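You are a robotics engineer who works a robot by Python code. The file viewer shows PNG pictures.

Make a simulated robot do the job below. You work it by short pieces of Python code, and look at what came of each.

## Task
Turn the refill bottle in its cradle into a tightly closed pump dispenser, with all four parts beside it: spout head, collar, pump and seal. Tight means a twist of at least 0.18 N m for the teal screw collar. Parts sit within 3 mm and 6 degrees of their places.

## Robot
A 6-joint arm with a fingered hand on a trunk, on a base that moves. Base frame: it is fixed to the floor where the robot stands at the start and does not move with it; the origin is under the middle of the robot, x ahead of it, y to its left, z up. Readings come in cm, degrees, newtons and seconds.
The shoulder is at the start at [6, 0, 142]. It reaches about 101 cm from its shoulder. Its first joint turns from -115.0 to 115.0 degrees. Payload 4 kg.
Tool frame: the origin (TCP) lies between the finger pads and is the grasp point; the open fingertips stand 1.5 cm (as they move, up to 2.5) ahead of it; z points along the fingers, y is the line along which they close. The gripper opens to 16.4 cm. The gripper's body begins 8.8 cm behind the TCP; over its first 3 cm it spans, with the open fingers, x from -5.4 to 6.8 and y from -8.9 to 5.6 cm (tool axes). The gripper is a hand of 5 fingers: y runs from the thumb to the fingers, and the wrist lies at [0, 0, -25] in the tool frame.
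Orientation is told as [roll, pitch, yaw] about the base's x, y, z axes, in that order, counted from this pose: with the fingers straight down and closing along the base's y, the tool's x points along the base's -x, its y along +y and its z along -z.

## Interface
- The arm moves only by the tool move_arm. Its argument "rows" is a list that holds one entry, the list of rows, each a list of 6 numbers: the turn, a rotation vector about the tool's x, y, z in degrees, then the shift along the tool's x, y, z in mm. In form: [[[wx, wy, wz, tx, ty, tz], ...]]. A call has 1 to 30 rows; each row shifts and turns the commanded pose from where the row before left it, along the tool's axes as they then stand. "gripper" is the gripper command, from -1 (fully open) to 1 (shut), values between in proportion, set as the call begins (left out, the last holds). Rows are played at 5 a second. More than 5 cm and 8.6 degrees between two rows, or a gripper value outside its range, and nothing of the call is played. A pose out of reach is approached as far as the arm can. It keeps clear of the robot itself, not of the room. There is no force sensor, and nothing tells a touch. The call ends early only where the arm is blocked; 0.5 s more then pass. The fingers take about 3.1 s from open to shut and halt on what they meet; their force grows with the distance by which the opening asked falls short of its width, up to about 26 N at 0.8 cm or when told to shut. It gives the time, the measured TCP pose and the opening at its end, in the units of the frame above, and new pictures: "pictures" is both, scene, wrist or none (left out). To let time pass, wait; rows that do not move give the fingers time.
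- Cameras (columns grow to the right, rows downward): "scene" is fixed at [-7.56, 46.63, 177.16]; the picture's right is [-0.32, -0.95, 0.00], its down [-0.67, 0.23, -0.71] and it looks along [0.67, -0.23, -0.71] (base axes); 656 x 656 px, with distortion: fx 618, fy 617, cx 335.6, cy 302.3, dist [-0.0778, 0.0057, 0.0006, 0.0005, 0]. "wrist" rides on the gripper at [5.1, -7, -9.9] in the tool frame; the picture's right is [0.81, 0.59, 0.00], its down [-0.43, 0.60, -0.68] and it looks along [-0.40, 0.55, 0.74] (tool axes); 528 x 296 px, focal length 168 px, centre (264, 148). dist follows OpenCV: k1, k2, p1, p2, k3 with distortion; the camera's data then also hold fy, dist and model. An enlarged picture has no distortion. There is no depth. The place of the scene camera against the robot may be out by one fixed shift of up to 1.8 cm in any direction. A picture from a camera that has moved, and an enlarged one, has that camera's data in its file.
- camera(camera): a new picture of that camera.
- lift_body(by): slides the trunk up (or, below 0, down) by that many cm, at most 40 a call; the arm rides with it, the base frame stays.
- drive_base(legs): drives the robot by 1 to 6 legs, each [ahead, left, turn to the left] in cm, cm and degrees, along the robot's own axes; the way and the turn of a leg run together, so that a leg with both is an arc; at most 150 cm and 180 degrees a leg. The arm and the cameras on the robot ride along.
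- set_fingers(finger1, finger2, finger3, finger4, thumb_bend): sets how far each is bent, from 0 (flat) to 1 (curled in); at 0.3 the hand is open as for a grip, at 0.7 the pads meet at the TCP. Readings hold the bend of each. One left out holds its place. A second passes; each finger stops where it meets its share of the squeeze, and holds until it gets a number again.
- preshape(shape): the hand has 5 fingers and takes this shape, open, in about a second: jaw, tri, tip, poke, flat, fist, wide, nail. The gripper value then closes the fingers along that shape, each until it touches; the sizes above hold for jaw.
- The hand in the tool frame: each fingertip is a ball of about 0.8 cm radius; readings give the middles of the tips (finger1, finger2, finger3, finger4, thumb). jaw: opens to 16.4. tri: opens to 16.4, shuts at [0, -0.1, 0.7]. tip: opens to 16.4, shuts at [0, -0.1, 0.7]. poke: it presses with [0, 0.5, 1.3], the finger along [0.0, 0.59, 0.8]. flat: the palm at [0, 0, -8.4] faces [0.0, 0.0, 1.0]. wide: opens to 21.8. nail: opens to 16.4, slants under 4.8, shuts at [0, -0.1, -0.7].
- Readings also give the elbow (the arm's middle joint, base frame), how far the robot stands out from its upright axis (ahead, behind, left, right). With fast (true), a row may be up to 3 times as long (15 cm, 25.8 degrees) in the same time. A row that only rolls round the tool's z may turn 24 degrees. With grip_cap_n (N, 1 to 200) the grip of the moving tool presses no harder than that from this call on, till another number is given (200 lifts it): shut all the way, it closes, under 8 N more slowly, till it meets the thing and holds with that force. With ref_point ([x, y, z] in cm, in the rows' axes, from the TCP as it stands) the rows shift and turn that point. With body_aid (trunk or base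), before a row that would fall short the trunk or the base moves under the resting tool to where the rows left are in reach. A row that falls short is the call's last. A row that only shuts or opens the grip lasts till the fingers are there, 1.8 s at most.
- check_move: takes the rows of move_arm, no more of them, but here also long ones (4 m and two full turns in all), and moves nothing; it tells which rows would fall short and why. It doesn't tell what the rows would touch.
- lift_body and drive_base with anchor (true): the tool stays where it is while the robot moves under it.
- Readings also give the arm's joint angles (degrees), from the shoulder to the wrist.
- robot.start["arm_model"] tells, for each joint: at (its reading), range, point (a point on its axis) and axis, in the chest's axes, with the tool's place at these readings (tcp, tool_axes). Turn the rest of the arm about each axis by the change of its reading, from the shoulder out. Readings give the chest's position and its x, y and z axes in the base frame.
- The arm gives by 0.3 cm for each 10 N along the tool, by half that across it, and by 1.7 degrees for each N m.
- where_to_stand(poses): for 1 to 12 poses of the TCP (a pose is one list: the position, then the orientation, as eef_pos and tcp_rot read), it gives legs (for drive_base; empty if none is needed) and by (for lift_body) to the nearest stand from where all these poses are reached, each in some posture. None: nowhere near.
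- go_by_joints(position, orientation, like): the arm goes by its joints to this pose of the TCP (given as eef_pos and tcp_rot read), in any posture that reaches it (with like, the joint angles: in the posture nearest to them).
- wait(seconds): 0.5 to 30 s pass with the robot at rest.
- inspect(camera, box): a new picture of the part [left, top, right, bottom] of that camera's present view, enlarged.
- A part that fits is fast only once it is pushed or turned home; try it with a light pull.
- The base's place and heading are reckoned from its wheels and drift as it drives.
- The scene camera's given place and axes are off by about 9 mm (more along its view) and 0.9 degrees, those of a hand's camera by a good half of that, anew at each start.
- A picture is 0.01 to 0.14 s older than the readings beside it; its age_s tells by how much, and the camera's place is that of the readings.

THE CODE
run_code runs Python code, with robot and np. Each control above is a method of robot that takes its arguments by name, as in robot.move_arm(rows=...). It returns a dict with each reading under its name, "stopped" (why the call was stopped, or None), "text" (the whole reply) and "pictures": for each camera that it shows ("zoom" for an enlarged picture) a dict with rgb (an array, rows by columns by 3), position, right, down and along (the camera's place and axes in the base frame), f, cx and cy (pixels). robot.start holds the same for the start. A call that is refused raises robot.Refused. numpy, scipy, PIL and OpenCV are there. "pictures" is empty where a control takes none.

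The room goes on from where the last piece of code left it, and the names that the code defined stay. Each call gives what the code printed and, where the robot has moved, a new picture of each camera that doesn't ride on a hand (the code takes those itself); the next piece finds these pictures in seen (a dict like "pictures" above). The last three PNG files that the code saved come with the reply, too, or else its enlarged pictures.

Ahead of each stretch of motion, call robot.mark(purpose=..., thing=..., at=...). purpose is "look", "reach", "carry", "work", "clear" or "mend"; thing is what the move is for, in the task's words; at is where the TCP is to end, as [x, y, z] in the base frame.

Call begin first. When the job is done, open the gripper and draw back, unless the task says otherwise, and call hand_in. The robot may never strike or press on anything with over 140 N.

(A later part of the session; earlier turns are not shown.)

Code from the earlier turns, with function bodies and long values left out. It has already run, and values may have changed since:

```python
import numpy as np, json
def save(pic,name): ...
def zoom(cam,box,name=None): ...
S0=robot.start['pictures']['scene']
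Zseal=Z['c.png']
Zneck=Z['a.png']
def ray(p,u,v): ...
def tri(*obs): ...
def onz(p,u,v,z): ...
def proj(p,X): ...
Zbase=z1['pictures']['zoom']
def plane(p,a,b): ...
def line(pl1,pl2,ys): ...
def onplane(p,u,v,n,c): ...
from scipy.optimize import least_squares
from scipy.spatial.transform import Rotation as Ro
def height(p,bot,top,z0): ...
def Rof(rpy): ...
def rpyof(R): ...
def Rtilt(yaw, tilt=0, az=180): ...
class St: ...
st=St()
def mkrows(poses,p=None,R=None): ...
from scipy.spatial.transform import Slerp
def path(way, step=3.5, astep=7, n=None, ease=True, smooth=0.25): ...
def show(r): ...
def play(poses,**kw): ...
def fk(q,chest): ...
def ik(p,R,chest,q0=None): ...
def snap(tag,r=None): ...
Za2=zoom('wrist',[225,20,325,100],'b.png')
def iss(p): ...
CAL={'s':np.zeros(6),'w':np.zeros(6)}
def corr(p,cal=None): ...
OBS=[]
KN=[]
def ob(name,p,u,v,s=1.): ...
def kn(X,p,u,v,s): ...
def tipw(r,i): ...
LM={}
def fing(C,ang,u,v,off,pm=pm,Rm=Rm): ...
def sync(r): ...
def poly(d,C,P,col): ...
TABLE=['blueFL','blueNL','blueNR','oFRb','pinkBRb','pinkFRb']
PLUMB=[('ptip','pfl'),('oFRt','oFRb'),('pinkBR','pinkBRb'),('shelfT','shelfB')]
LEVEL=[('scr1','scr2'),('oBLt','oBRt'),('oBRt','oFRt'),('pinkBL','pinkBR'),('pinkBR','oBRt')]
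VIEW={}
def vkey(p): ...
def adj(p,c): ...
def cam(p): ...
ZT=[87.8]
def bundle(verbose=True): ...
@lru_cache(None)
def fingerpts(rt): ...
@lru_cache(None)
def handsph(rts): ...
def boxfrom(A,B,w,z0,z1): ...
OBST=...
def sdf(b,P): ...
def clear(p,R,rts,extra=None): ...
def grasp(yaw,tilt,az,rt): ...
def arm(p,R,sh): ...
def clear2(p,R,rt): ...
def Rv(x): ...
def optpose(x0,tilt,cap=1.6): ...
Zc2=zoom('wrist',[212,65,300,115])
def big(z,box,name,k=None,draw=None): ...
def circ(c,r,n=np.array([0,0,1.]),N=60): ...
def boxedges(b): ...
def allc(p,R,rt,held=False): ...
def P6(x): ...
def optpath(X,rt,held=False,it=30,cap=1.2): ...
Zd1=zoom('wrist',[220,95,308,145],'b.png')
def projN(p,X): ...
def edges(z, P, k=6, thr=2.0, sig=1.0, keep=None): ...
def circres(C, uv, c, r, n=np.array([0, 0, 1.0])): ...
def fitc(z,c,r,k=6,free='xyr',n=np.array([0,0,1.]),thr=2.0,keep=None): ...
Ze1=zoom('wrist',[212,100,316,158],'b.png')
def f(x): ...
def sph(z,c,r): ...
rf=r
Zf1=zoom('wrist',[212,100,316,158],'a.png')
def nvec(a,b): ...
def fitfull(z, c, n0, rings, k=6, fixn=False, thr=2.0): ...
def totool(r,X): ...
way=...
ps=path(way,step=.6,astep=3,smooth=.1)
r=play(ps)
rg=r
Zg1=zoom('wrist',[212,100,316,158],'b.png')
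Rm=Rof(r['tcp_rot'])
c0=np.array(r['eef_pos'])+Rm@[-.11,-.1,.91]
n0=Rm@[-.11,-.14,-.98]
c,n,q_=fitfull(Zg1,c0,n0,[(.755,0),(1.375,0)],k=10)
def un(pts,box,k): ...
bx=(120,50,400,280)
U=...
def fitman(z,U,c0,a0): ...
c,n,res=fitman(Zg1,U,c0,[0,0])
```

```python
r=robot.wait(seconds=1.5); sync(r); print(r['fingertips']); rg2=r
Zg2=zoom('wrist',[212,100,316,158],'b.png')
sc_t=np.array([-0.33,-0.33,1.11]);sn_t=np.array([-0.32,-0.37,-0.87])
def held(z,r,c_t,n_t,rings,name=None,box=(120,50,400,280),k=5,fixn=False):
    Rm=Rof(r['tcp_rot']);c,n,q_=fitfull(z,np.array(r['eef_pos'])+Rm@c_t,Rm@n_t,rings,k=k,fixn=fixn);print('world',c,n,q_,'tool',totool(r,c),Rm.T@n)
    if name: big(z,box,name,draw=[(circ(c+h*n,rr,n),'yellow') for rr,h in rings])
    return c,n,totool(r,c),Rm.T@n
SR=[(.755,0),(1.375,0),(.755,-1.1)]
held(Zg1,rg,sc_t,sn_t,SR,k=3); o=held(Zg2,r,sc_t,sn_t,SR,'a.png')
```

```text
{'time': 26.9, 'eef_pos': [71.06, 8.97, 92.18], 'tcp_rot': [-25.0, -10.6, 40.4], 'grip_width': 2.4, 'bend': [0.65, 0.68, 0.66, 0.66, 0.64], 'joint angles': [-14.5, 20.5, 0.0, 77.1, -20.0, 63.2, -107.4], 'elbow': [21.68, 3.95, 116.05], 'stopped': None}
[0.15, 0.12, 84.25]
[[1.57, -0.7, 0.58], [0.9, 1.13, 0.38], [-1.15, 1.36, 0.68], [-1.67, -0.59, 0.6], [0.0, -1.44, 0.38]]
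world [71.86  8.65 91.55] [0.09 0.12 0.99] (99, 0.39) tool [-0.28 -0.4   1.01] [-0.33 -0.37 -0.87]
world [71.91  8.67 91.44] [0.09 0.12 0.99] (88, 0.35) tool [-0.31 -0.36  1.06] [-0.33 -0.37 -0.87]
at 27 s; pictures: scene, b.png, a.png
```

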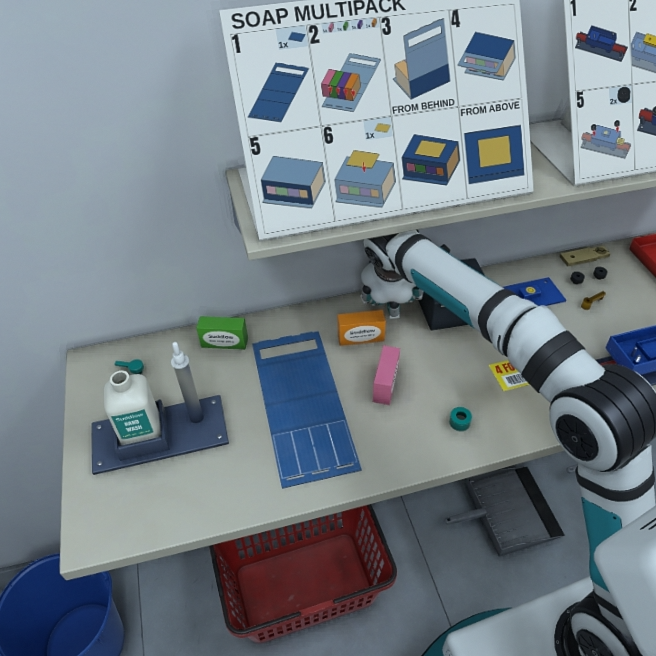

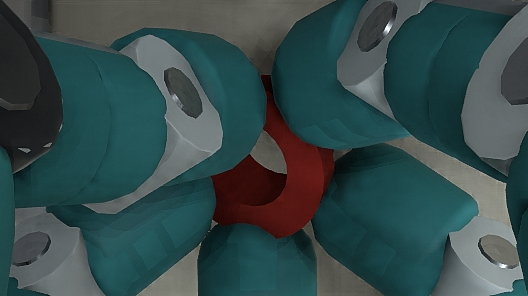

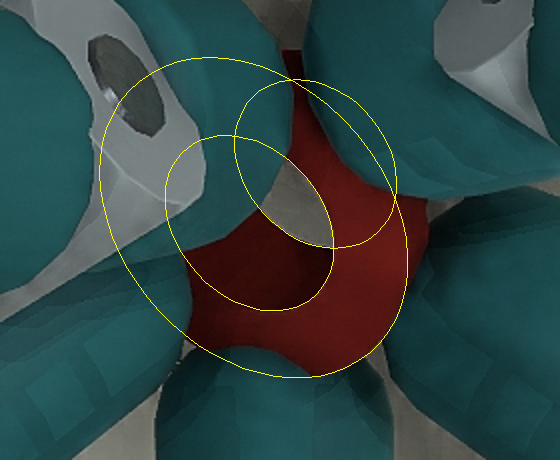

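```python
sc_t=np.array([-0.31,-0.36,1.06]);sn_t=np.array([-0.33,-0.37,-0.87]);sn_t/=np.linalg.norm(sn_t)
def Rup(yaw,n_t):
    R=Rof([0,0,yaw]);v=R@n_t;ax=np.cross(v,[0,0,1]);s=np.linalg.norm(ax)
    return (Ro.from_rotvec(ax/s*np.arctan2(s,v[2])).as_matrix() if s>1e-9 else np.eye(3))@R
neck=LM['neck'].copy();SC=corr(S0)['position']
def visible(P,o,p,R,rts):
    S=handsph(rts);Cc=S[:,:3]@R.T+p;out=[]
    for x in P:
        d=o-x;L=np.linalg.norm(d);d/=L;t=np.clip((Cc-x)@d,0,L);out.append((np.linalg.norm(Cc-x-t[:,None]*d,axis=1)>S[:,3]).all())
    return np.mean(out)
for yaw in range(-70,100,12):
    R=Rup(yaw,sn_t);p=neck+[0,0,1.8]-R@sc_t;camp=p+R@[5.1,-7,-9.9];S=handsph((1.7,1.45,1.8,1.8,1.45));P=S[:,:3]@R.T+p
    dp=(np.hypot(np.hypot(*(P[:,:2]-LM['ptip'][:2]).T),np.maximum(P[:,2]-107.5,0))-S[:,3]).min()
    print(yaw,'sleeve',round(visible(circ(neck+[0,0,.7],1.05,N=24),SC,p,R,(1.7,1.45,1.8,1.8,1.45)),2),'rim',round(visible(circ(neck,1.3,N=24),SC,p,R,(1.7,1.45,1.8,1.8,1.45)),2),'cam',camp-neck,'W',p-25*R[:,2],'pump',round(dp,1))
way=[P6([69.5,9.45,93.6,34.4,36,161.8]),P6([67.4,9.4,95.2,31,38,168]),P6([63.5,9.3,97.4,27,37,168]),P6([55,11,100,15,31,165])]
ps=path(way,step=2,astep=4,smooth=.15)
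print(np.array([allc(p,R,1.9,True) for p,R in ps]).min(0),len(ps));print(robot.check_move(rows=[mkrows(ps)])['text'])
```

```text
-70 sleeve 0.67 rim 0.79 cam [-5.44  7.75 11.99] W [ 63.76  70.42 128.03] pump 6.6
-58 sleeve 0.58 rim 0.67 cam [-6.93  6.45 11.99] W [ 61.19  71.47 128.03] pump 6.8
-46 sleeve 0.54 rim 0.62 cam [-8.12  4.87 11.99] W [ 58.45  71.97 128.03] pump 7.2
-34 sleeve 0.46 rim 0.54 cam [-8.95  3.07 11.99] W [ 55.67  71.89 128.03] pump 7.5
-22 sleeve 0.38 rim 0.5 cam [-9.4   1.15 11.99] W [ 52.96  71.23 128.03] pump 7.4
-10 sleeve 0.12 rim 0.33 cam [-9.43 -0.83 11.99] W [ 50.45  70.02 128.03] pump 7.1
2 sleeve 0.0 rim 0.04 cam [-9.05 -2.78 11.99] W [ 48.25  68.32 128.03] pump 6.7
14 sleeve 0.29 rim 0.33 cam [-8.27 -4.6  11.99] W [ 46.45  66.2  128.03] pump 6.5
26 sleeve 0.04 rim 0.08 cam [-7.14 -6.22 11.99] W [ 45.13  63.75 128.03] pump 6.3
38 sleeve 0.0 rim 0.08 cam [-5.69 -7.56 11.99] W [ 44.35  61.07 128.03] pump 6.2
50 sleeve 0.0 rim 0.0 cam [-3.99 -8.58 11.99] W [ 44.14  58.3  128.03] pump 5.8
62 sleeve 0.0 rim 0.0 cam [-2.12 -9.22 11.99] W [ 44.51  55.54 128.03] pump 4.6
74 sleeve 0.0 rim 0.0 cam [-0.16 -9.46 11.99] W [ 45.45  52.92 128.03] pump 3.4
86 sleeve 0.0 rim 0.12 cam [ 1.81 -9.29 11.99] W [ 46.91  50.55 128.03] pump 2.5
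98 sleeve 0.0 rim 0.04 cam [ 3.71 -8.71 11.99] W [ 48.84  48.54 128.03] pump 2.1
[2.18 3.67 1.34 2.28 0.78 3.4  0.54 2.26 8.37 9.   3.97 8.68] 15
every row is in reach
fingertips at the last pose, as now bent (base frame): [[54.0, 9.8, 99.0], [54.1, 11.8, 99.0], [56.0, 12.5, 99.8], [56.7, 10.8, 100.4], [55.4, 9.5, 100.1]]
at 27 s; pictures: scene
```

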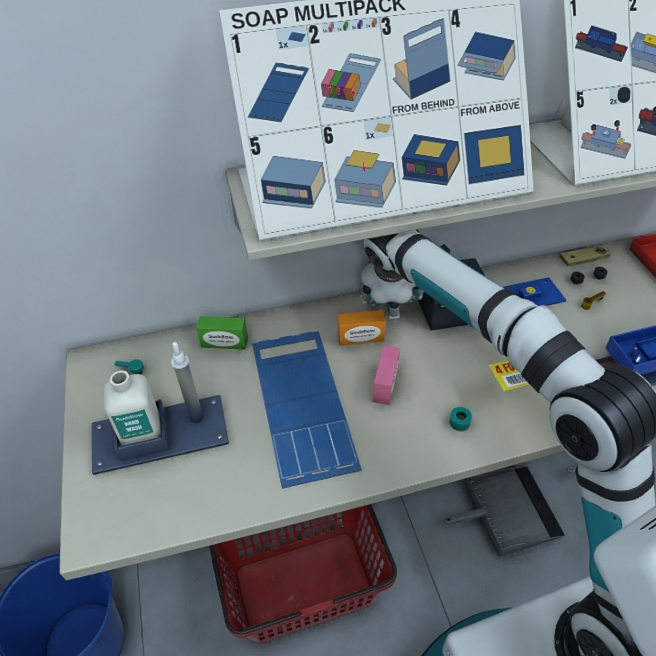

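```python
way=[P6([69.5,9.45,93.6,34.4,36,161.8]),P6([67.4,9.4,95.2,31,38,168]),P6([63.5,9.3,97.2,27,38,168]),P6([57,11,99.3,17,32,165]),P6([50.5,15,101,5,20,155])]
ps=path(way,step=2,astep=4,smooth=.15)
print(np.array([allc(p,R,1.9,True) for p,R in ps]).min(0),len(ps));t=robot.check_move(rows=[mkrows(ps)])['text'];print(t)
print('lifted',[clear(ps[-1][0]+[0,0,dz],ps[-1][1],1.9)['shelf'] for dz in (0,4,8,12,14)],[clear(ps[-1][0]+[0,0,dz],ps[-1][1],1.9)['poster'] for dz in (8,12,14)])
for ych in (31,):
  for shz in (130,136,140):
    for nm,p,R in (('seal',neck+[0,0,1],Rup(-48,sn_t)),('seal hi',neck+[0,0,8],Rup(-48,sn_t)),('pump hi',neck+[0,0,20],Rtilt(29)),('pump',[58,49.6,105],Rtilt(29)),('collar',[42.8,8.2,89.6],Rtilt(29)),('spout',[72.3,58.2,90],Rtilt(-90))):
        q,pts,c=ik(np.array(p),R,[0,ych,shz],[-25,30,0,70,0,60,-100]);print(shz,nm,q,round(c,3),pts[3])
```

```text
[2.2  3.7  1.34 2.28 0.78 3.18 0.54 2.28 8.76 9.   5.26 0.48] 18
every row is in reach
fingertips at the last pose, as now bent (base frame): [[49.1, 14.1, 100.1], [49.6, 16.1, 100.2], [51.7, 16.4, 100.6], [52.2, 14.5, 101.1], [50.6, 13.5, 100.9]]
lifted [7.37, 4.86, 3.57, 2.0, 1.8] [5.22, 3.78, 3.05]
130 seal [-37.12  55.45   0.    70.14 -21.67  76.82   4.32] 0.0 [ 30.76  49.78 146.87]
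130 seal hi [-37.12  49.42   0.    70.14 -21.27  82.43   2.07] 0.0 [ 29.21  48.61 150.06]
130 pump hi [-28.28  27.04  -0.    84.07   0.01  68.96 -90.72] 0.0 [ 23.    40.16 159.71]
130 pump [-19.7   36.75   0.    98.63  -0.01  44.7  -99.29] 0.0 [ 28.63  39.08 156.  ]
130 collar [  31.61   45.29   -0.    117.68   -0.2    17.07 -150.42] 0.0 [ 29.51  16.34 152.1 ]
130 spout [-22.32  79.15   0.    42.55  -0.    58.37  22.32] 0.0 [ 38.57  44.36 132.89]
136 seal [-37.12  61.57   0.    68.3  -22.11  72.84   5.97] 0.0 [ 32.05  50.76 149.44]
136 seal hi [-37.12  54.51   0.    70.28 -21.61  77.56   4.01] 0.0 [ 30.54  49.62 153.38]
136 pump hi [-28.28  30.34   0.    87.98   0.01  61.74 -90.72] 0.0 [ 24.47  40.95 164.54]
136 pump [-19.7   43.34  -0.    97.9   -0.01  38.83 -99.29] 0.0 [ 31.29  40.03 159.05]
136 collar [  31.63   54.65    0.    113.17 -180.27  -12.21   29.64] 0.0 [ 32.25  14.64 153.29]
136 spout [-22.32  88.95   0.    32.65  -0.    58.47  22.32] 0.0 [ 38.55  44.34 132.82]
140 seal [-37.12  66.13  -0.    66.08 -22.4   70.68   6.9 ] 0.0 [ 32.82  51.34 150.79]
140 seal hi [-37.12  58.41   0.    69.44 -21.89  74.72   5.18] 0.0 [ 31.42  50.28 155.23]
140 pump hi [-28.28  33.14   0.    89.74   0.01  57.18 -90.72] 0.0 [ 25.68  41.6  167.47]
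140 pump [-19.7   48.11   0.    96.62  -0.01  35.35 -99.29] 0.0 [ 33.    40.65 160.72]
140 collar [  31.62   60.94    0.    109.37   -0.35    9.73 -150.28] 0.0 [ 33.7   13.76 153.79]
140 spout [-22.32 101.33   0.    14.89  -0.    63.85  22.32] 0.0 [ 37.15  43.77 129.32]
at 27 s; pictures: scene
```

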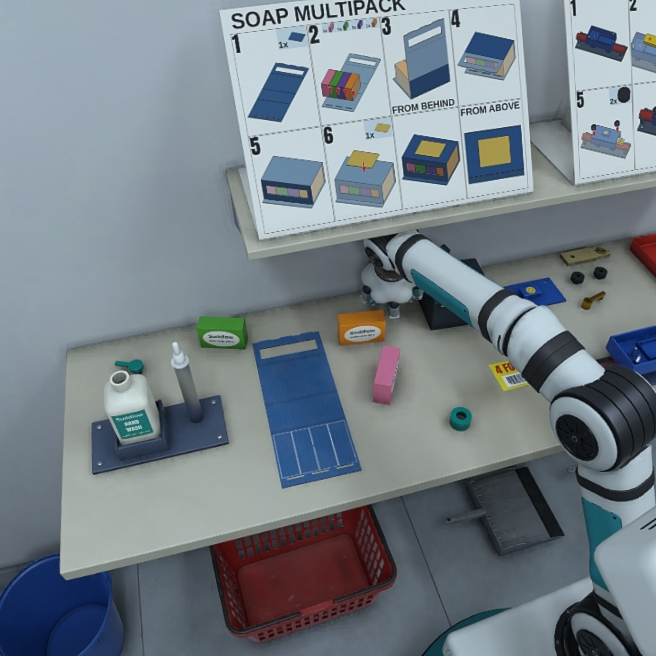

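```python
r=play(ps); print(r['fingertips'])
z=zoom('wrist',[212,100,316,158]); o=held(z,r,sc_t,sn_t,SR,'a.png')
if o[0] is not None and abs(r['grip_width']-2.4)<.25 and r['stopped'] is None:
    r=robot.lift_body(by=12); st.p=st.p+[0,0,12]; sync(r)
    r=robot.lift_body(by=36.5,anchor=True); sync(r); print(np.array(r['eef_pos'])-st.p)
e=snap('h'); save(e['w'],'b.png')
```

```text
{'time': 31.0, 'eef_pos': [50.4, 15.16, 101.07], 'tcp_rot': [-10.3, -17.1, 6.6], 'grip_width': 2.33, 'bend': [0.65, 0.68, 0.66, 0.66, 0.64], 'joint angles': [-26.8, -5.1, 0.0, 93.8, -15.9, 79.1, -66.7], 'elbow': [6.95, 0.37, 119.89], 'stopped': None}
err [-0.1   0.16  0.07] [-0.    0.13  0.04]
[[1.57, -0.7, 0.58], [0.9, 1.13, 0.38], [-1.15, 1.36, 0.68], [-1.61, -0.66, 0.58], [0.0, -1.44, 0.38]]
world [ 50.98  14.56 100.36] [ 0.09 -0.23  0.97] (98, 0.42) tool [-0.27 -0.51  0.93] [-0.34 -0.4  -0.85]
{'time': 33.0, 'eef_pos': [50.42, 15.06, 112.95], 'tcp_rot': [-10.3, -17.0, 6.5], 'grip_width': 2.33, 'bend': [0.66, 0.68, 0.66, 0.66, 0.64], 'joint angles': [-26.8, -5.0, 0.0, 93.8, -15.8, 79.1, -66.8], 'elbow': [6.52, 0.47, 131.91], 'stopped': None}
[0.02, 0.25, 96.27]
{'time': 38.8, 'eef_pos': [50.46, 15.01, 112.95], 'tcp_rot': [-10.3, -17.0, 6.5], 'grip_width': 2.37, 'bend': [0.66, 0.68, 0.66, 0.66, 0.64], 'joint angles': [-26.7, 14.8, 0.0, 126.5, -32.2, 30.1, -41.4], 'elbow': [17.52, 5.52, 165.9], 'stopped': None}
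[0.14, 0.2, 132.53]
[-0.04  0.01 -0.05]
at 39 s; pictures: scene, a.png, b.png
```

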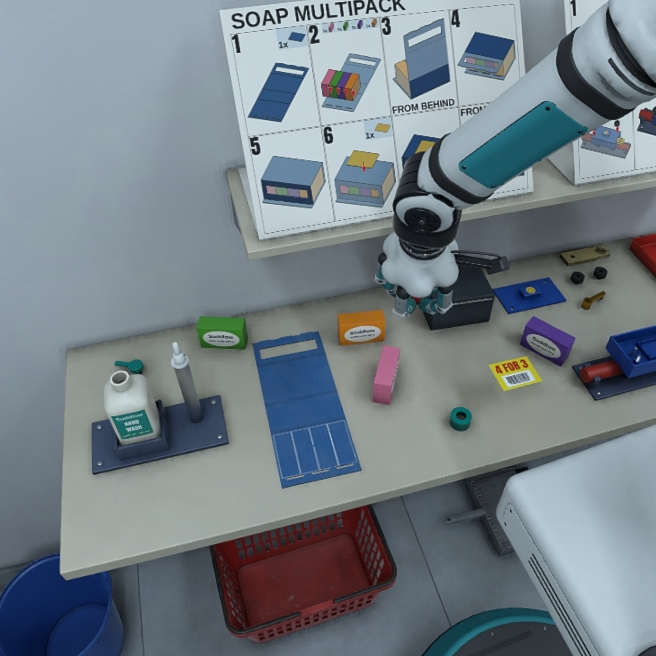

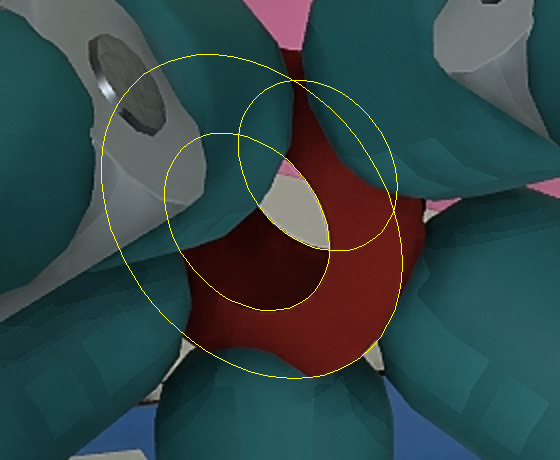

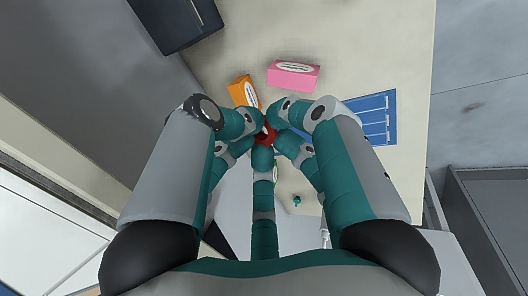

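```python
z=zoom('wrist',[212,100,316,158]); o=held(z,r,sc_t,sn_t,SR,'a.png')
r=robot.drive_base(legs=[[0,31,0]]); sync(r); print(r['text']); ri=r
st.p=np.array(r['eef_pos']);st.R=Rof(r['tcp_rot'])
e=snap('i'); save(e['w'],'b.png'); print(e['s']['position'])
z=zoom('wrist',[212,100,316,158]); o=held(z,r,sc_t,sn_t,SR,'a.png')
Zi_h=zoom('scene',[90,220,290,420],'c.png')
```

```text
world [ 51.03  14.49 112.23] [ 0.12 -0.23  0.97] (92, 0.39) tool [-0.28 -0.42  0.93] [-0.37 -0.4  -0.84]
{'time': 41.2, 'eef_pos': [50.31, 45.85, 112.96], 'tcp_rot': [-10.3, -17.1, 6.7], 'grip_width': 2.36, 'bend': [0.65, 0.68, 0.66, 0.66, 0.64], 'joint angles': [-26.6, 14.6, 0.0, 126.5, -32.0, 30.2, -41.6], 'elbow': [17.28, 36.41, 165.61], 'stopped': None}
[0.04, 30.75, 132.39]
time: 41.2
eef_pos: [50.31, 45.85, 112.96]
tcp_rot: [-10.3, -17.1, 6.7]
grip_width: 2.36
shape: jaw
bend: [0.65, 0.68, 0.66, 0.66, 0.64]
fingertips: [[1.57, -0.7, 0.58], [0.78, 1.18, 0.38], [-1.15, 1.36, 0.68], [-1.46, -0.6, 0.6], [0.0, -1.44, 0.38]]
joint angles: [-26.6, 14.6, 0.0, 126.5, -32.0, 30.2, -41.6]
elbow: [17.28, 36.41, 165.61]
trunk travel left (down, up): [-85.3, 13.7]
robot x, y, heading: [0.13, 30.49, 0.6]
stands out: [55.4, 30.8, 30.8, 30.8]
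chest position: [0.04, 30.75, 132.39]
chest axes: [[1.0, 0.0065, -0.001], [-0.0065, 1.0, -0.0007], [0.001, 0.0007, 1.0]]
[ -7.57  46.63 177.16]
world [ 50.83  45.19 112.36] [ 0.12 -0.23  0.96] (94, 0.38) tool [-0.24 -0.58  0.82] [-0.37 -0.4  -0.84]
at 41 s; pictures: scene, b.png, a.png, c.png
```

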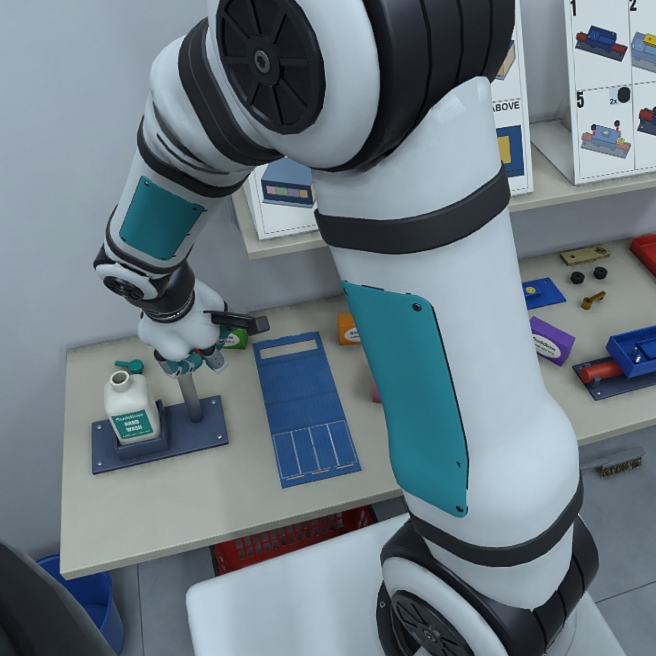

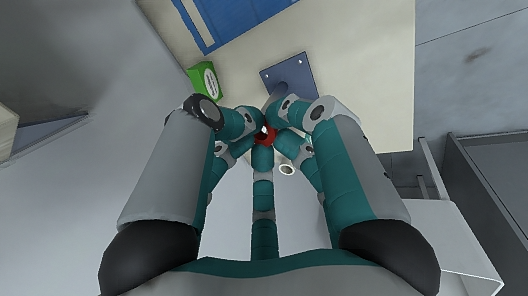

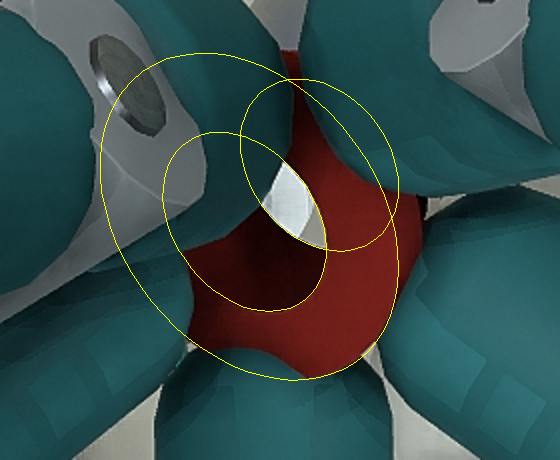

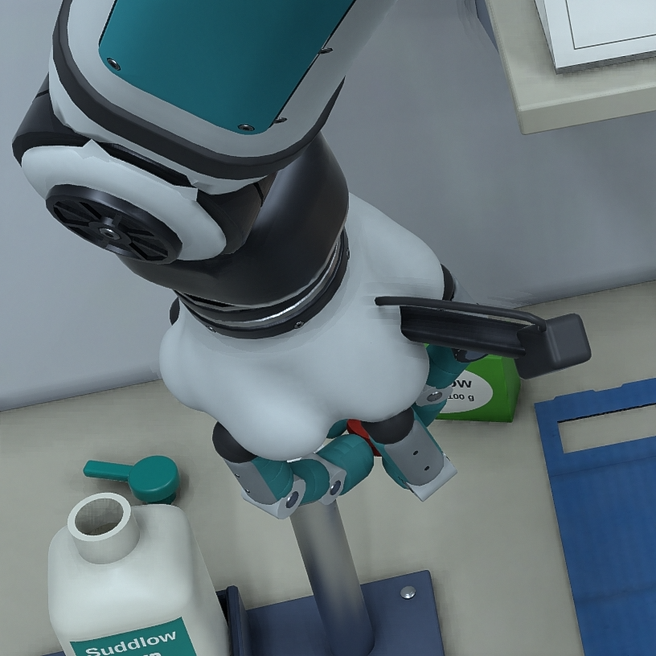

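```python
print({k:v for k,v in e['s'].items() if k!='rgb'})
Zi1=zoom('wrist',[243,145,331,195],'b.png'); Zi2=zoom('wrist',[240,45,328,95],'c.png')
for k in ('right','down','along'): print(e['s'][k]-S0[k])
xi,ei,qi=fitc(Zneck,onz(corr(Zneck),214,359,103.83),1.1);xo,eo,qo=fitc(Zneck,xi[:3],1.45);print('neck scene',xi,qi,xo,qo,proj(corr(Zneck),xi[:3]));NE={'s':(Zneck,ei,eo)}
c=onz(cam(Zi1),264,148,103.83);print(c)
xi2,ei,qi=fitc(Zi1,c,xi[3],k=10);xo2,eo,qo=fitc(Zi1,xi2[:3],xo[3]);print('neck wrist',xi2,qi,xo2,qo,proj(cam(Zi1),xi2[:3]));NE['i']=(Zi1,ei,eo)
big(Zi1,(190,80,340,220),'a.png',draw=[(circ(xi2[:3],xi2[3]),'red'),(circ(xo2[:3],xo2[3]),'red')])
print(proj(cam(Zi2),LM['scr1']),proj(cam(Zi2),LM['scr2']))
```

```text
{'position': array([ -7.57,  46.63, 177.16]), 'right': array([-0.32, -0.95,  0.  ]), 'down': array([-0.67,  0.23, -0.71]), 'along': array([ 0.67, -0.23, -0.71]), 'f': 618.0, 'cx': 335.6, 'cy': 302.3, 'fy': 617.0, 'dist': array([-0.08,  0.01,  0.  ,  0.  ,  0.  ]), 'model': 'radial', 'age_s': 0.058}
[0. 0. 0.]
[0. 0. 0.]
[0. 0. 0.]
neck scene [ 57.45  58.71 103.83   1.08] (90, 0.24) [ 57.45  58.71 103.83   1.4 ] (90, 0.27) [213.6  358.39]
[ 57.1   58.37 103.83]
neck wrist [ 57.17  58.29 103.83   1.06] (90, 0.09) [ 57.17  58.29 103.83   1.39] (89, 0.12) [260.66 146.43]
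[163.1 197.6] [357.6  115.54]
at 41 s; pictures: b.png, c.png, a.png
```

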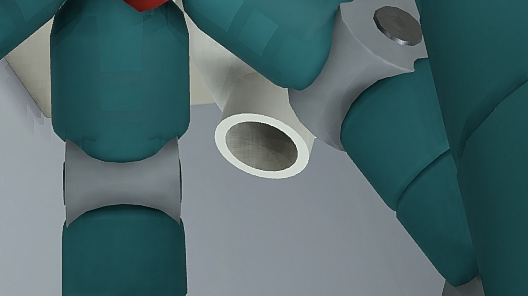

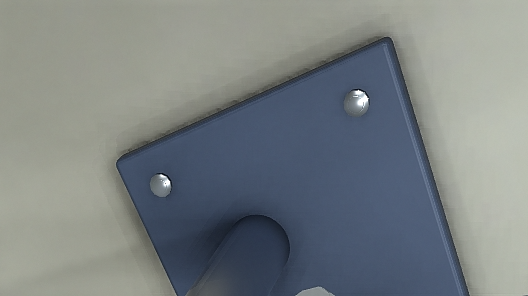

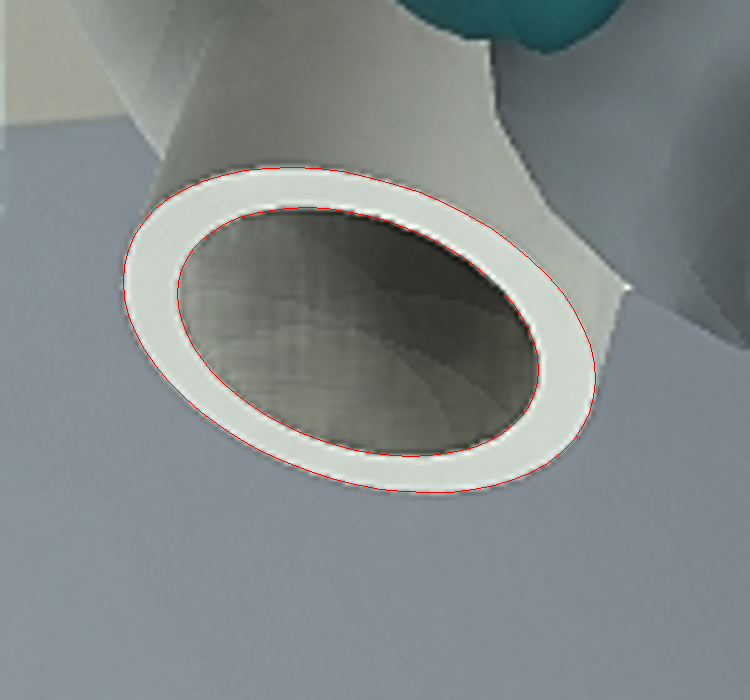

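```python
Zi3=zoom('wrist',[165,0,305,110],'a.png'); Zsg=zoom('scene',[185,305,365,485],'b.png'); Zsg0=Zbase
Zi4=zoom('wrist',[340,100,440,180],'c.png')
print([proj(cam(Zi3),LM[k]) for k in ('blueFL','blueNL')])
```

```text
[array([182.1 , 158.04]), array([611.71, -99.25])]
at 41 s; pictures: a.png, b.png, c.png
```

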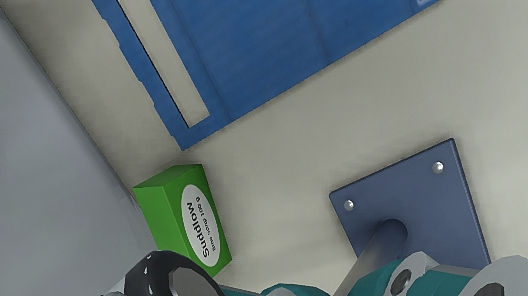

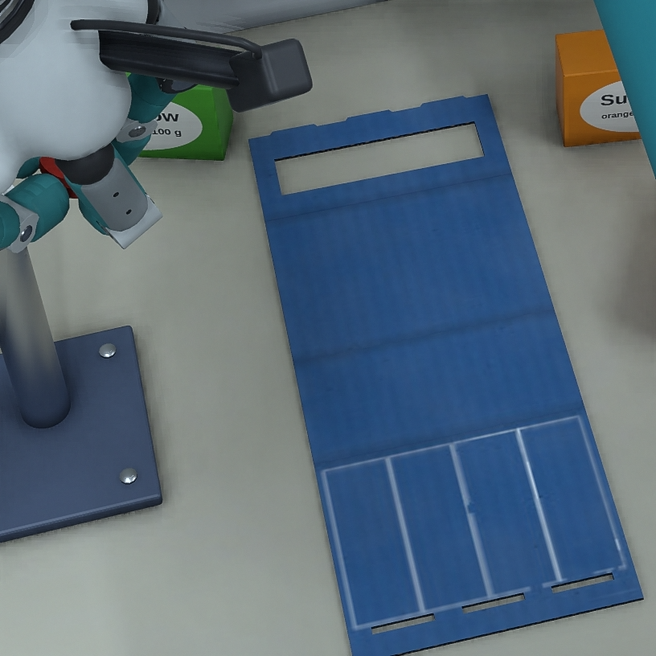

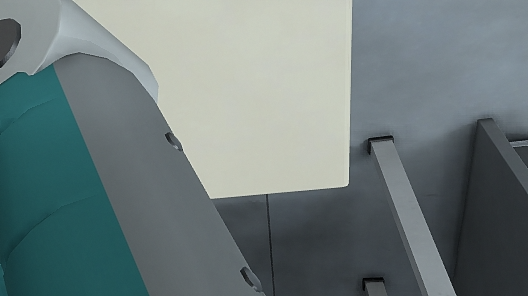

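```python
PRE={vkey(o[1]) for o in OBS+KN if not iss(o[1])}|{vkey(Zd1),vkey(Ze1)}
KN=[(k[0],k[1],k[2],k[3],True) for k in KN]
DR=np.zeros(3)
def drift(X,d,vec=False):
    Rz=Ro.from_euler('z',d[2],degrees=True).as_matrix();c=np.array([55,40,0.])
    return Rz@X if vec else Rz@(X-c)+c+[d[0],d[1],0]
_corr=corr
def corr(p,cal=None):
    if iss(p) and p['position'][0]!=S0['position'][0]: p=dict(p);p['position']=S0['position']
    return _corr(p,cal)
def camx(p,k,cal,V,d):
    q=corr(p,cal)
    if k in V: q=adj(q,V[k])
    if k in PRE:
        q=dict(q);q['position']=drift(q['position'],d)
        for a in('right','down','along'): q[a]=drift(q[a],d,True)
    return q
def cam(p): return camx(p,vkey(p),CAL,VIEW,DR)
SIZE=[]  # (landmark, picture, distance, sigma)
def bundle(verbose=True,only=None):
    global DR
    names=sorted({o[0] for o in OBS})
    X0=[LM[n] if n in LM else tri(*[(cam(o[1]),*o[2]) for o in OBS if o[0]==n])[0] for n in names]
    pics={id(o[1]):o[1] for o in OBS+KN}; vk=sorted({vkey(p) for p in pics.values() if not iss(p)}); nv=len(vk); n0=16+6*nv
    keys={k:vkey(p) for k,p in pics.items()}
    def f(x):
        cal={'s':x[:6],'w':x[6:12]};V=dict(zip(vk,x[16:n0].reshape(-1,6)));X=dict(zip(names,x[n0:].reshape(-1,3)));d=x[13:16]
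        C={k:camx(p,keys[k],cal,V,d) for k,p in pics.items()}
        res=[(proj(C[id(p)],X[n])-uv)/s for n,p,uv,s in OBS]
        res+=[((proj(C[id(p)],drift(P,d) if pre else P) if iss(p) else proj(corr(p,cal),P))-uv)/s for P,p,uv,s,pre in KN]
        res+=[[(X[n][2]-x[12]-(.1 if n.startswith('blue') else 0))/.07 for n in TABLE]]+[(X[a]-X[b])[:2]/.07 for a,b in PLUMB]+[[(X[a][2]-X[b][2])/.04 for a,b in LEVEL]]
        res+=[[(X['seal'][2]-x[12]-1.1)/.07]]+[[(np.linalg.norm(X[n]-C[id(p)]['position'])/np.linalg.norm(X[n]-C[id(p2)]['position'])/ratio-1)/s for n,p,p2,ratio,s in SIZE]]
        res+=[(x[16:n0].reshape(-1,6)/[.08,.08,.08,.06,.06,.06]).ravel(),d/[.6,.6,.5]]
        return np.concatenate(res+[x[:3]/.7,x[3:6]/[1,1,1.6],x[6:9]/.4,x[9:12]/.35])
    r=least_squares(f,np.r_[CAL['s'],CAL['w'],ZT[0],DR,np.ravel([VIEW.get(k,np.zeros(6)) for k in vk]),np.ravel(X0)],loss='soft_l1',f_scale=2,max_nfev=12)
    CAL['s'],CAL['w'],ZT[0],DR=r.x[:6],r.x[6:12],r.x[12],r.x[13:16];sd=np.sqrt(np.diag(np.linalg.inv(r.jac.T@r.jac)))
    LM.update(zip(names,r.x[n0:].reshape(-1,3)));VIEW.update(zip(vk,r.x[16:n0].reshape(-1,6)))
    print('scene',CAL['s'],sd[:6]);print('wrist',CAL['w'],sd[6:12],'table',round(ZT[0],2),round(sd[12],2),'drift',DR,sd[13:16])
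    res=r.fun[:2*len(OBS)+2*len(KN)].reshape(-1,2)
    if verbose:
        for k,n in enumerate(names):
            if only is None or n in only: print(n,LM[n],sd[n0+3*k:n0+3+3*k],np.array([np.linalg.norm(res[i]) for i,o in enumerate(OBS) if o[0]==n]))
        print('known',res[len(OBS):].ravel())
def setob(n,p,u,v,s):
    OBS[:]=[o for o in OBS if not(o[0]==n and o[1] is p)];ob(n,p,u,v,s)
def size(n,p,r1,p2,r2,X1,X2,s=.004):
    # the same rim fitted with radius r1 about X1 and r2 about X2 fixes the ratio of the two distances
    SIZE.append((n,p,p2,(np.linalg.norm(X1-cam(p)['position'])/r1)/(np.linalg.norm(X2-cam(p2)['position'])/r2),s))
size('neck',Zi1,xi2[3]+xo2[3],Zneck,xi[3]+xo[3],xi2[:3],xi[:3])
setob('seal',Zseal,320.66,318.71,1);setob('seal',Zc2,256.63,151.94,.7);setob('seal',Zd1,284.61,155.79,.7)
setob('neck',Zneck,213.6,358.39,1);setob('neck',Zi1,260.66,146.43,.7)
ob('scr1',Zi2,161,185,1.2);ob('scr2',Zi2,357,103,1.2);setob('blueFL',S0,252,342,2);ob('blueFL',Zi3,183,151,1);ob('blueFL',Zsg,248.5,139,1)
for a in [(Zi3,210,114,1),(Zsg,281,194,1),(Za2,266,256,1.5)]: ob('blueH1',*a)
for a in [(Zi3,203,165,1.2),(Zsg,225,159,1.2)]: ob('greenFRb',*a)
TABLE+=['blueH1','greenFRb']
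setob('blueNR',S0,361,471,2);ob('blueNR',Zsg,643,599,1)
bundle()
```

```text
scene [-0.15 -0.52  0.82  0.83  0.27  2.51] [0.14 0.22 0.21 0.35 0.24 0.27]
wrist [ 0.11 -0.04  0.38 -0.12  0.11  0.39] [0.11 0.14 0.18 0.07 0.07 0.12] table 87.81 0.14 drift [ 0.   -0.06 -0.  ] [0.17 0.17 0.24]
blueFL [71.81 36.82 87.88] [0.19 0.17 0.15] [0.66 0.47 2.07 2.19]
blueH1 [75.14 33.89 75.59] [3.72 0.96 5.24] [10.24 40.6  19.12]
blueNL [41.18 39.34 87.93] [0.18 0.2  0.15] [0.57 1.01]
blueNR [39.83 26.86 87.93] [0.18 0.18 0.15] [0.54 0.28 1.58]
collar [42.83  8.16 89.81] [0.24 0.19 0.15] [0.28 0.39 0.28 0.43]
greenFRb [69.2  38.4  89.57] [1.36 0.2  1.58] [1.41 0.94]
labA [47.    1.79 95.51] [0.26 0.2  0.14] [0.47 0.66 2.21 1.13]
labB [41.53  2.13 95.52] [0.26 0.2  0.14] [0.2  0.63 0.38]
neck [ 57.42  58.69 103.81] [0.13 0.16 0.14] [1.07 0.57 0.98]
oBLt [68.53 20.88 93.24] [0.21 0.18 0.13] [0.58 1.1 ]
oBRb [66.9  12.6  87.83] [0.23 0.18 0.15] [0.65 1.2  1.18]
oBRt [66.85 12.6  93.25] [0.23 0.18 0.12] [0.33 1.56 0.56 0.25]
oFRb [63.98 13.21 87.82] [0.23 0.18 0.14] [0.36 1.83 0.25 0.44]
oFRt [64.02 13.18 93.26] [0.22 0.18 0.13] [0.54 0.12 0.36]
pfl [ 57.97  49.59 103.55] [0.15 0.15 0.16] [0.15 0.29 0.23]
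pinkBL [58.65 15.79 93.27] [0.21 0.17 0.12] [0.2  0.52 0.22 0.65]
pinkBR [57.09 13.31 93.26] [0.22 0.17 0.12] [0.28 1.4  0.87 0.47]
pinkBRb [57.09 13.33 87.83] [0.22 0.18 0.14] [0.15 0.35 0.56]
pinkFRb [50.09 17.9  87.85] [0.21 0.18 0.14] [0.5  0.08 0.52 0.67]
ptip [ 57.97  49.57 107.48] [0.15 0.15 0.15] [0.39 0.54 0.46]
scr1 [60.13 46.33 88.8 ] [0.15 0.15 0.17] [0.73 0.76 1.12 1.37]
scr2 [52.95 46.75 88.8 ] [0.13 0.15 0.17] [0.51 1.1  0.59 0.45]
seal [72.31  8.27 88.75] [0.25 0.19 0.16] [0.83 0.18 0.64 0.91 3.41]
shelfB [ 58.51  36.85 119.5 ] [0.2  0.16 0.17] [0.34 0.71]
shelfT [ 58.53  36.84 120.87] [0.2  0.16 0.16] [0.09 0.79]
spout [72.28 58.25 89.51] [0.23 0.19 0.24] [0.25 0.71 0.19]
known [-1.54 -0.97  1.1  -2.25  1.89  0.35  0.71  1.34  0.63 -1.38 -0.31  0.56  2.79 -0.48  0.31 -0.8  -1.41 -0.98  2.27  0.94 -0.95 -0.52]
at 41 s; pictures: none, as the robot has not moved
```

```python
OBS[:]=[o for o in OBS if not(o[0]=='blueH1' and o[1] is Za2)];LM.pop('blueH1');LM.pop('greenFRb')
bundle(only=['neck','pfl','ptip','scr1','scr2','seal','blueH1','greenFRb','blueFL','collar','spout'])
bundle(only=['neck','pfl','ptip','scr1','scr2','seal','blueH1','greenFRb','blueFL','collar','spout'])
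for z,ei,eo in NE.values():
    print(fitc(z,LM['neck'],1.07,k=4)[::2],fitc(z,LM['neck'],1.4,k=4)[::2])
# sleeve radius of the seal
c=onz(cam(Zseal),320.66,318.71,ZT[0]+1.1)
big(Zseal,(220,240,420,440),'a.png',draw=[(circ(c,1.37),'yellow'),(circ(c-[0,0,.4],1.37),'yellow'),(circ(c-[0,0,1.1],1.03),'cyan'),(circ(c-[0,0,1.1],.75),'cyan')])
```

```text
scene [-0.01 -0.43  0.67  0.78  0.5   2.55] [0.13 0.19 0.2  0.31 0.23 0.26]
wrist [ 0.12  0.    0.28 -0.12  0.08  0.37] [0.11 0.14 0.17 0.07 0.07 0.12] table 87.9 0.13 drift [-0.04 -0.1   0.07] [0.17 0.15 0.21]
blueFL [71.49 36.69 88.  ] [0.18 0.15 0.15] [0.12 0.79 0.37 0.18]
blueH1 [67.29 35.96 87.99] [0.17 0.14 0.15] [1.2  0.89]
collar [42.81  8.01 89.89] [0.23 0.17 0.14] [0.09 0.41 0.22 0.49]
greenFRb [70.68 38.2  87.84] [0.18 0.15 0.16] [1.17 0.87]
neck [ 57.27  58.55 103.8 ] [0.13 0.14 0.14] [0.85 0.11 0.3 ]
pfl [ 57.83  49.47 103.53] [0.15 0.13 0.16] [0.25 0.31 0.26]
ptip [ 57.83  49.45 107.45] [0.15 0.13 0.14] [0.18 0.47 0.38]
scr1 [60.01 46.17 88.85] [0.14 0.13 0.17] [0.57 0.53 1.   0.63]
scr2 [52.85 46.6  88.84] [0.13 0.13 0.17] [0.49 1.3  0.48 0.44]
seal [72.18  8.19 88.96] [0.23 0.17 0.14] [0.79 0.61 0.39 0.11 0.02]
spout [72.08 58.05 89.55] [0.22 0.17 0.24] [0.17 0.7  0.24]
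known [-1.48 -1.04  1.21 -2.41  2.02  0.2   0.82  1.28  0.5  -1.15 -0.44  0.84  2.75 -0.3   0.2  -0.62 -1.53 -0.7   1.91  1.11 -1.33 -0.3 ]
scene [ 0.06 -0.31  0.71  0.81  0.62  2.39] [0.13 0.19 0.19 0.31 0.23 0.26]
wrist [ 0.14 -0.04  0.27 -0.12  0.05  0.23] [0.11 0.14 0.17 0.08 0.07 0.12] table 87.91 0.13 drift [-0.1  -0.3   0.03] [0.16 0.15 0.21]
blueFL [71.45 36.45 88.01] [0.18 0.14 0.15] [0.14 0.79 0.29 0.11]
blueH1 [67.22 35.72 88.01] [0.17 0.13 0.15] [1.02 0.77]
collar [42.69  7.75 89.87] [0.23 0.17 0.14] [0.03 0.46 0.23 0.51]
greenFRb [70.59 37.96 87.91] [0.18 0.14 0.15] [1.34 0.93]
neck [ 57.2   58.36 103.82] [0.13 0.13 0.13] [0.91 0.08 0.24]
pfl [ 57.77  49.28 103.54] [0.15 0.12 0.16] [0.25 0.32 0.24]
ptip [ 57.77  49.26 107.46] [0.15 0.12 0.14] [0.13 0.46 0.34]
scr1 [59.95 45.96 88.85] [0.14 0.12 0.17] [0.47 0.5  0.95 0.53]
scr2 [52.78 46.4  88.84] [0.13 0.12 0.17] [0.47 1.29 0.57 0.44]
seal [72.11  7.89 88.97] [0.23 0.17 0.14] [0.76 0.47 0.27 0.15 0.06]
spout [72.02 57.82 89.59] [0.22 0.16 0.24] [0.16 0.73 0.14]
known [-1.83 -0.92  0.96 -2.32  1.81  0.36  0.53  1.51  0.6  -0.92 -0.64  1.19  3.12  0.03  0.28 -0.44 -1.74 -0.36  1.66  1.08 -1.64 -0.36]
(array([ 57.2 ,  58.36, 103.82,   1.07]), (90, 0.19)) (array([ 57.2 ,  58.36, 103.82,   1.4 ]), (90, 0.16))
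(array([ 57.2 ,  58.36, 103.82,   1.07]), (90, 0.1)) (array([ 57.19,  58.36, 103.82,   1.4 ]), (89, 0.13))
at 41 s; pictures: a.png
```

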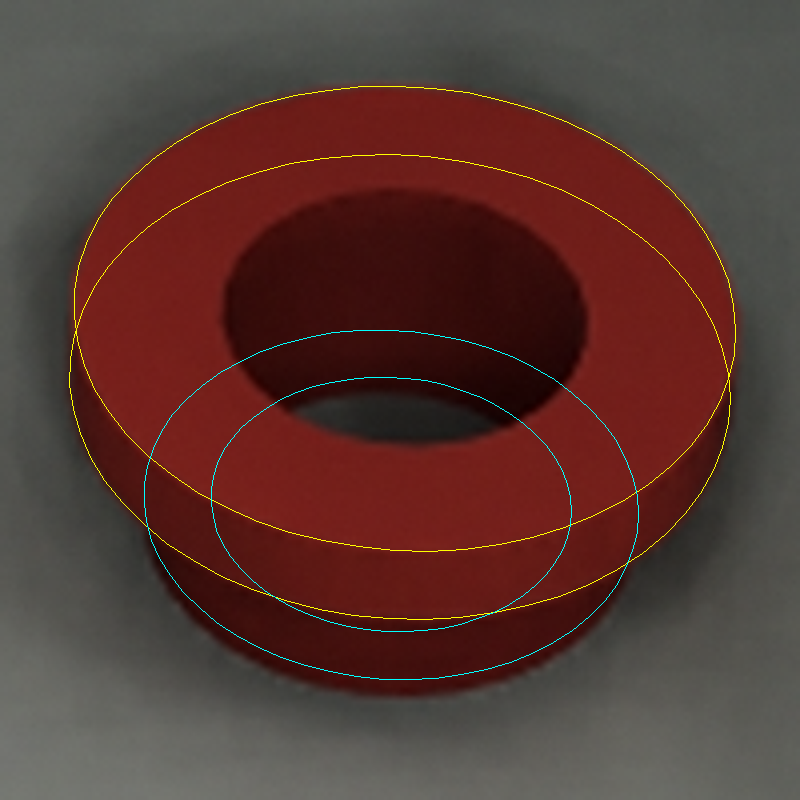

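```python
import time
def bundle(verbose=True,only=None,it=6):
    global DR
    names=sorted({o[0] for o in OBS})
    X0=[LM[n] if n in LM else tri(*[(cam(o[1]),*o[2]) for o in OBS if o[0]==n])[0] for n in names]
    pics={id(o[1]):o[1] for o in OBS+KN}; vk=sorted({vkey(p) for p in pics.values() if not iss(p)}); nv=len(vk); n0=16+6*nv
    keys={k:vkey(p) for k,p in pics.items()};cache={}
    def f(x):
        cal={'s':x[:6],'w':x[6:12]};V=dict(zip(vk,x[16:n0].reshape(-1,6)));X=dict(zip(names,x[n0:].reshape(-1,3)));d=x[13:16]
        h=x[:n0].tobytes()
        if cache.get('h')!=h: cache.update(h=h,C={k:camx(p,keys[k],cal,V,d) for k,p in pics.items()},C0={id(k[1]):corr(k[1],cal) for k in KN})
        C=cache['C']
        res=[(proj(C[id(p)],X[n])-uv)/s for n,p,uv,s in OBS]
        res+=[((proj(C[id(p)],drift(P,d) if pre else P) if iss(p) else proj(cache['C0'][id(p)],P))-uv)/s for P,p,uv,s,pre in KN]
        res+=[[(X[n][2]-x[12]-(.1 if n.startswith('blue') else 0))/.07 for n in TABLE]]+[(X[a]-X[b])[:2]/.07 for a,b in PLUMB]+[[(X[a][2]-X[b][2])/.04 for a,b in LEVEL]]
        res+=[[(X['seal'][2]-x[12]-1.2)/.05]]+[[(np.linalg.norm(X[n]-C[id(p)]['position'])/np.linalg.norm(X[n]-C[id(p2)]['position'])/ratio-1)/s for n,p,p2,ratio,s in SIZE]]
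        res+=[(x[16:n0].reshape(-1,6)/[.08,.08,.08,.06,.06,.06]).ravel(),d/[.6,.6,.5]]
        return np.concatenate(res+[x[:3]/.7,x[3:6]/[1,1,1.6],x[6:9]/.4,x[9:12]/.35])
    x=np.r_[CAL['s'],CAL['w'],ZT[0],DR,np.ravel([VIEW.get(k,np.zeros(6)) for k in vk]),np.ravel(X0)]
    for _ in range(it):
        r0=f(x);J=np.array([(f(x+1e-4*e)-r0)/1e-4 for e in np.eye(len(x))]).T
        dx=np.zeros(len(x))
        for _ in range(8):
            w_=(1+((r0+J@dx)/2)**2)**-.5;H=J.T@(J*w_[:,None]);dx=-np.linalg.solve(H,J.T@(w_*r0))
        x=x+dx
        if np.abs(dx).max()<.01: break
    CAL['s'],CAL['w'],ZT[0],DR=x[:6],x[6:12],x[12],x[13:16];sd=np.sqrt(np.diag(np.linalg.inv(H)))
    LM.update(zip(names,x[n0:].reshape(-1,3)));VIEW.update(zip(vk,x[16:n0].reshape(-1,6)))
    print('scene',CAL['s'],sd[:6]);print('wrist',CAL['w'],sd[6:12],'table',round(ZT[0],2),round(sd[12],2),'drift',DR,sd[13:16])
    res=f(x)[:2*len(OBS)+2*len(KN)].reshape(-1,2)
    if verbose:
        for k,n in enumerate(names):
            if only is None or n in only: print(n,LM[n],sd[n0+3*k:n0+3+3*k],np.array([np.linalg.norm(res[i]) for i,o in enumerate(OBS) if o[0]==n]))
t0=time.time();bundle(only=['neck','pfl','ptip','scr1','seal','collar','spout']);print(time.time()-t0)
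Zi5=zoom('wrist',[220,110,308,160])
SR=[(.752,0),(1.37,0),(.752,-1.2),(1.37,-.4)]
Rm=Rof(ri['tcp_rot'])
o=held(Zi5,ri,np.array([-.28,-.45,.95]),np.array([-.37,-.4,-.84]),SR,'a.png',box=(110,0,410,250),k=4)
o2=held(Zi5,ri,np.array([-.28,-.45,.95]),np.array([-.37,-.4,-.84]),SR[:3],k=4)
Zi6=zoom('scene',[170,325,230,385]);big(Zi6,(0,0,656,656),'b.png',draw=[(circ(o[0]+h*o[1],rr,o[1]),'yellow') for rr,h in SR+[(1.03,-1.2)]])
```

```text
scene [ 0.13 -0.25  0.71  0.71  0.72  2.34] [0.12 0.18 0.19 0.29 0.21 0.25]
wrist [ 0.14 -0.07  0.26 -0.12  0.04  0.22] [0.1  0.13 0.16 0.07 0.06 0.11] table 87.89 0.13 drift [-0.11 -0.31  0.05] [0.16 0.14 0.2 ]
collar [42.7   7.72 89.86] [0.22 0.16 0.14] [0.05 0.43 0.24 0.53]
neck [ 57.21  58.36 103.81] [0.12 0.12 0.13] [0.88 0.04 0.19]
pfl [ 57.78  49.27 103.53] [0.14 0.12 0.15] [0.25 0.35 0.26]
ptip [ 57.78  49.26 107.45] [0.14 0.12 0.14] [0.12 0.48 0.35]
scr1 [59.97 45.94 88.84] [0.13 0.12 0.16] [0.41 0.46 0.99 0.51]
seal [72.07  7.86 89.05] [0.22 0.16 0.13] [0.8  0.58 0.44 0.18 0.04]
spout [72.03 57.78 89.61] [0.21 0.15 0.23] [0.18 0.78 0.17]
0.7523424625396729
world [ 50.97  45.31 112.18] [ 0.14 -0.27  0.95] (71, 0.38) tool [-0.33 -0.44  1.01] [-0.38 -0.43 -0.82]
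world [ 51.07  45.39 112.05] [ 0.13 -0.28  0.95] (67, 0.36) tool [-0.4  -0.34  1.16] [-0.37 -0.45 -0.81]
at 41 s; pictures: a.png, b.png
```

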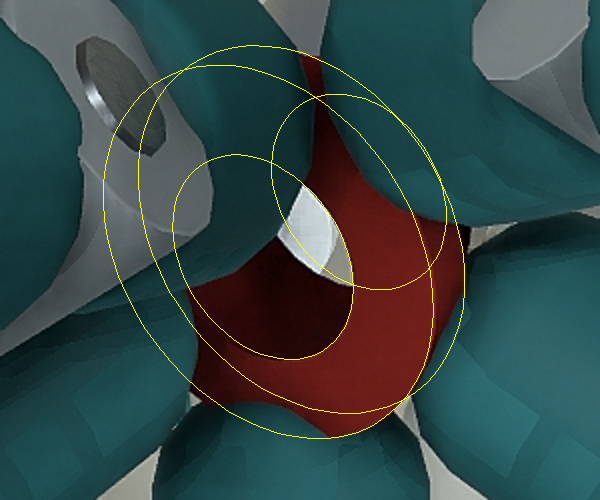

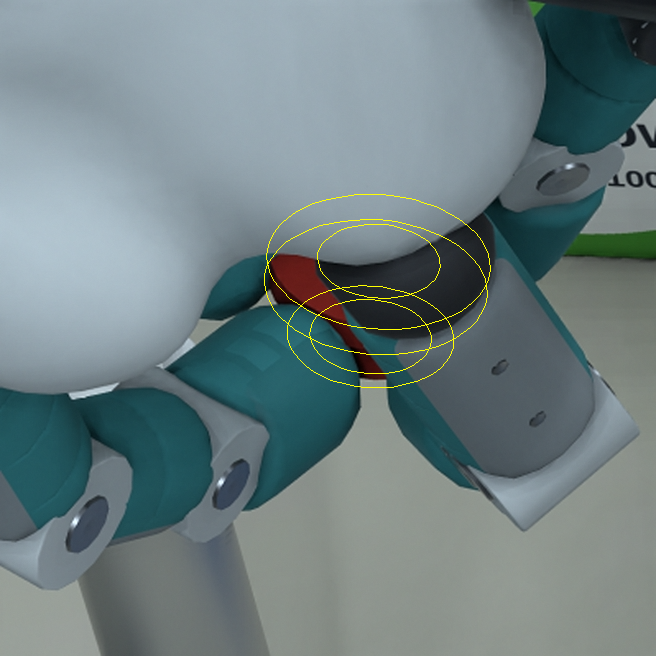

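```python
neck=LM['neck'].copy();ptip=LM['ptip'].copy();zt=ZT[0]
sc_t=np.array([-0.34,-0.42,1.03]);sn_t=np.array([-0.38,-0.43,-0.82]);sn_t/=np.linalg.norm(sn_t)
CH=np.array([0.05,30.7,132.45])
def cyl(P,c,r,z0,z1):
    d=np.c_[np.hypot(*(P[:,:2]-np.array(c)[:2]).T)-r,np.abs(P[:,2]-(z0+z1)/2)-(z1-z0)/2];return np.linalg.norm(np.maximum(d,0),axis=1)+np.minimum(d.max(1),0)
BOT=boxfrom(neck[:2]+[-2.9,-4],neck[:2]+[-2.5,4.2],-5.4,zt,102.1)
def clr(p,R,rts,pump=True):
    S=handsph(tuple(rts) if not np.isscalar(rts) else (rts,)*5);P=S[:,:3]@R.T+p;rad=S[:,3]
    return np.array([(cyl(P,ptip,1.4,88,107.5 if pump else 103.3)-rad).min(),(cyl(P,neck,1.4,100,103.8)-rad).min(),(sdf(BOT,P)-rad).min()]+[(sdf(OBST[k],P)-rad).min() for k in('shelf','poster','wall','table','label')])
RT=(1.7,1.4,1.8,1.6,1.45)
for yaw in (-60,-48,-36,-24):
    R=Rup(yaw,sn_t);p=neck+[0,0,2.7]-R@sc_t;q,pts,c=ik(p,R,CH,[-35,50,0,70,-20,70,0])
    print(yaw,q,pts[5],visible(circ(neck+[0,0,.3],1.05,N=24),SC,p-[0,0,1.2],R,RT),clr(p-[0,0,1.5],R,RT))
Rs1=Rup(-44,sn_t);ph=neck+[0,0,2.7]-Rs1@sc_t
way=[([53,55,112],Slerp([0,1],Ro.from_matrix([st.R,Rs1]))(.7).as_matrix()),(ph+[-.5,-.2,2],Rs1),(ph,Rs1)]
ps=path(way,step=2,astep=5,smooth=.2);print(len(ps),np.array([clr(p,R,RT) for p,R in ps]).min(0));print(robot.check_move(rows=[mkrows(ps)])['text'])
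```

```text
-60 [-36.96  64.12  -0.    56.03 -18.94  89.89  12.1 ] [ 62.12  72.93 127.52] 0.625 [ 5.76 -0.29  1.25 21.47 23.68 15.95 15.57 56.96]
-48 [-39.01  60.15   0.    63.6  -23.83  83.46   5.54] [ 58.98  73.63 127.52] 0.5416666666666666 [ 6.08 -0.29  1.25 21.92 24.12 18.04 15.57 57.13]
-36 [-40.79  56.02  -0.    71.49 -28.75  76.41  -0.34] [ 55.77  73.67 127.52] 0.4583333333333333 [ 6.41 -0.29  1.25 22.38 24.58 19.01 15.57 57.03]
-24 [-42.22  51.86   0.    79.45 -33.9   68.92  -5.58] [ 52.62  73.03 127.52] 0.3333333333333333 [ 6.34 -0.29  1.25 22.2  24.7  20.11 15.57 56.78]
15 [ 4.79  1.09  2.75  9.38 11.9  18.37 17.07 45.07]
every row is in reach
fingertips at the last pose, as now bent (base frame): [[55.6, 59.7, 106.3], [57.5, 60.4, 106.0], [59.0, 59.2, 106.5], [57.9, 57.9, 107.4], [56.2, 58.4, 107.4]]
at 41 s; pictures: scene
```

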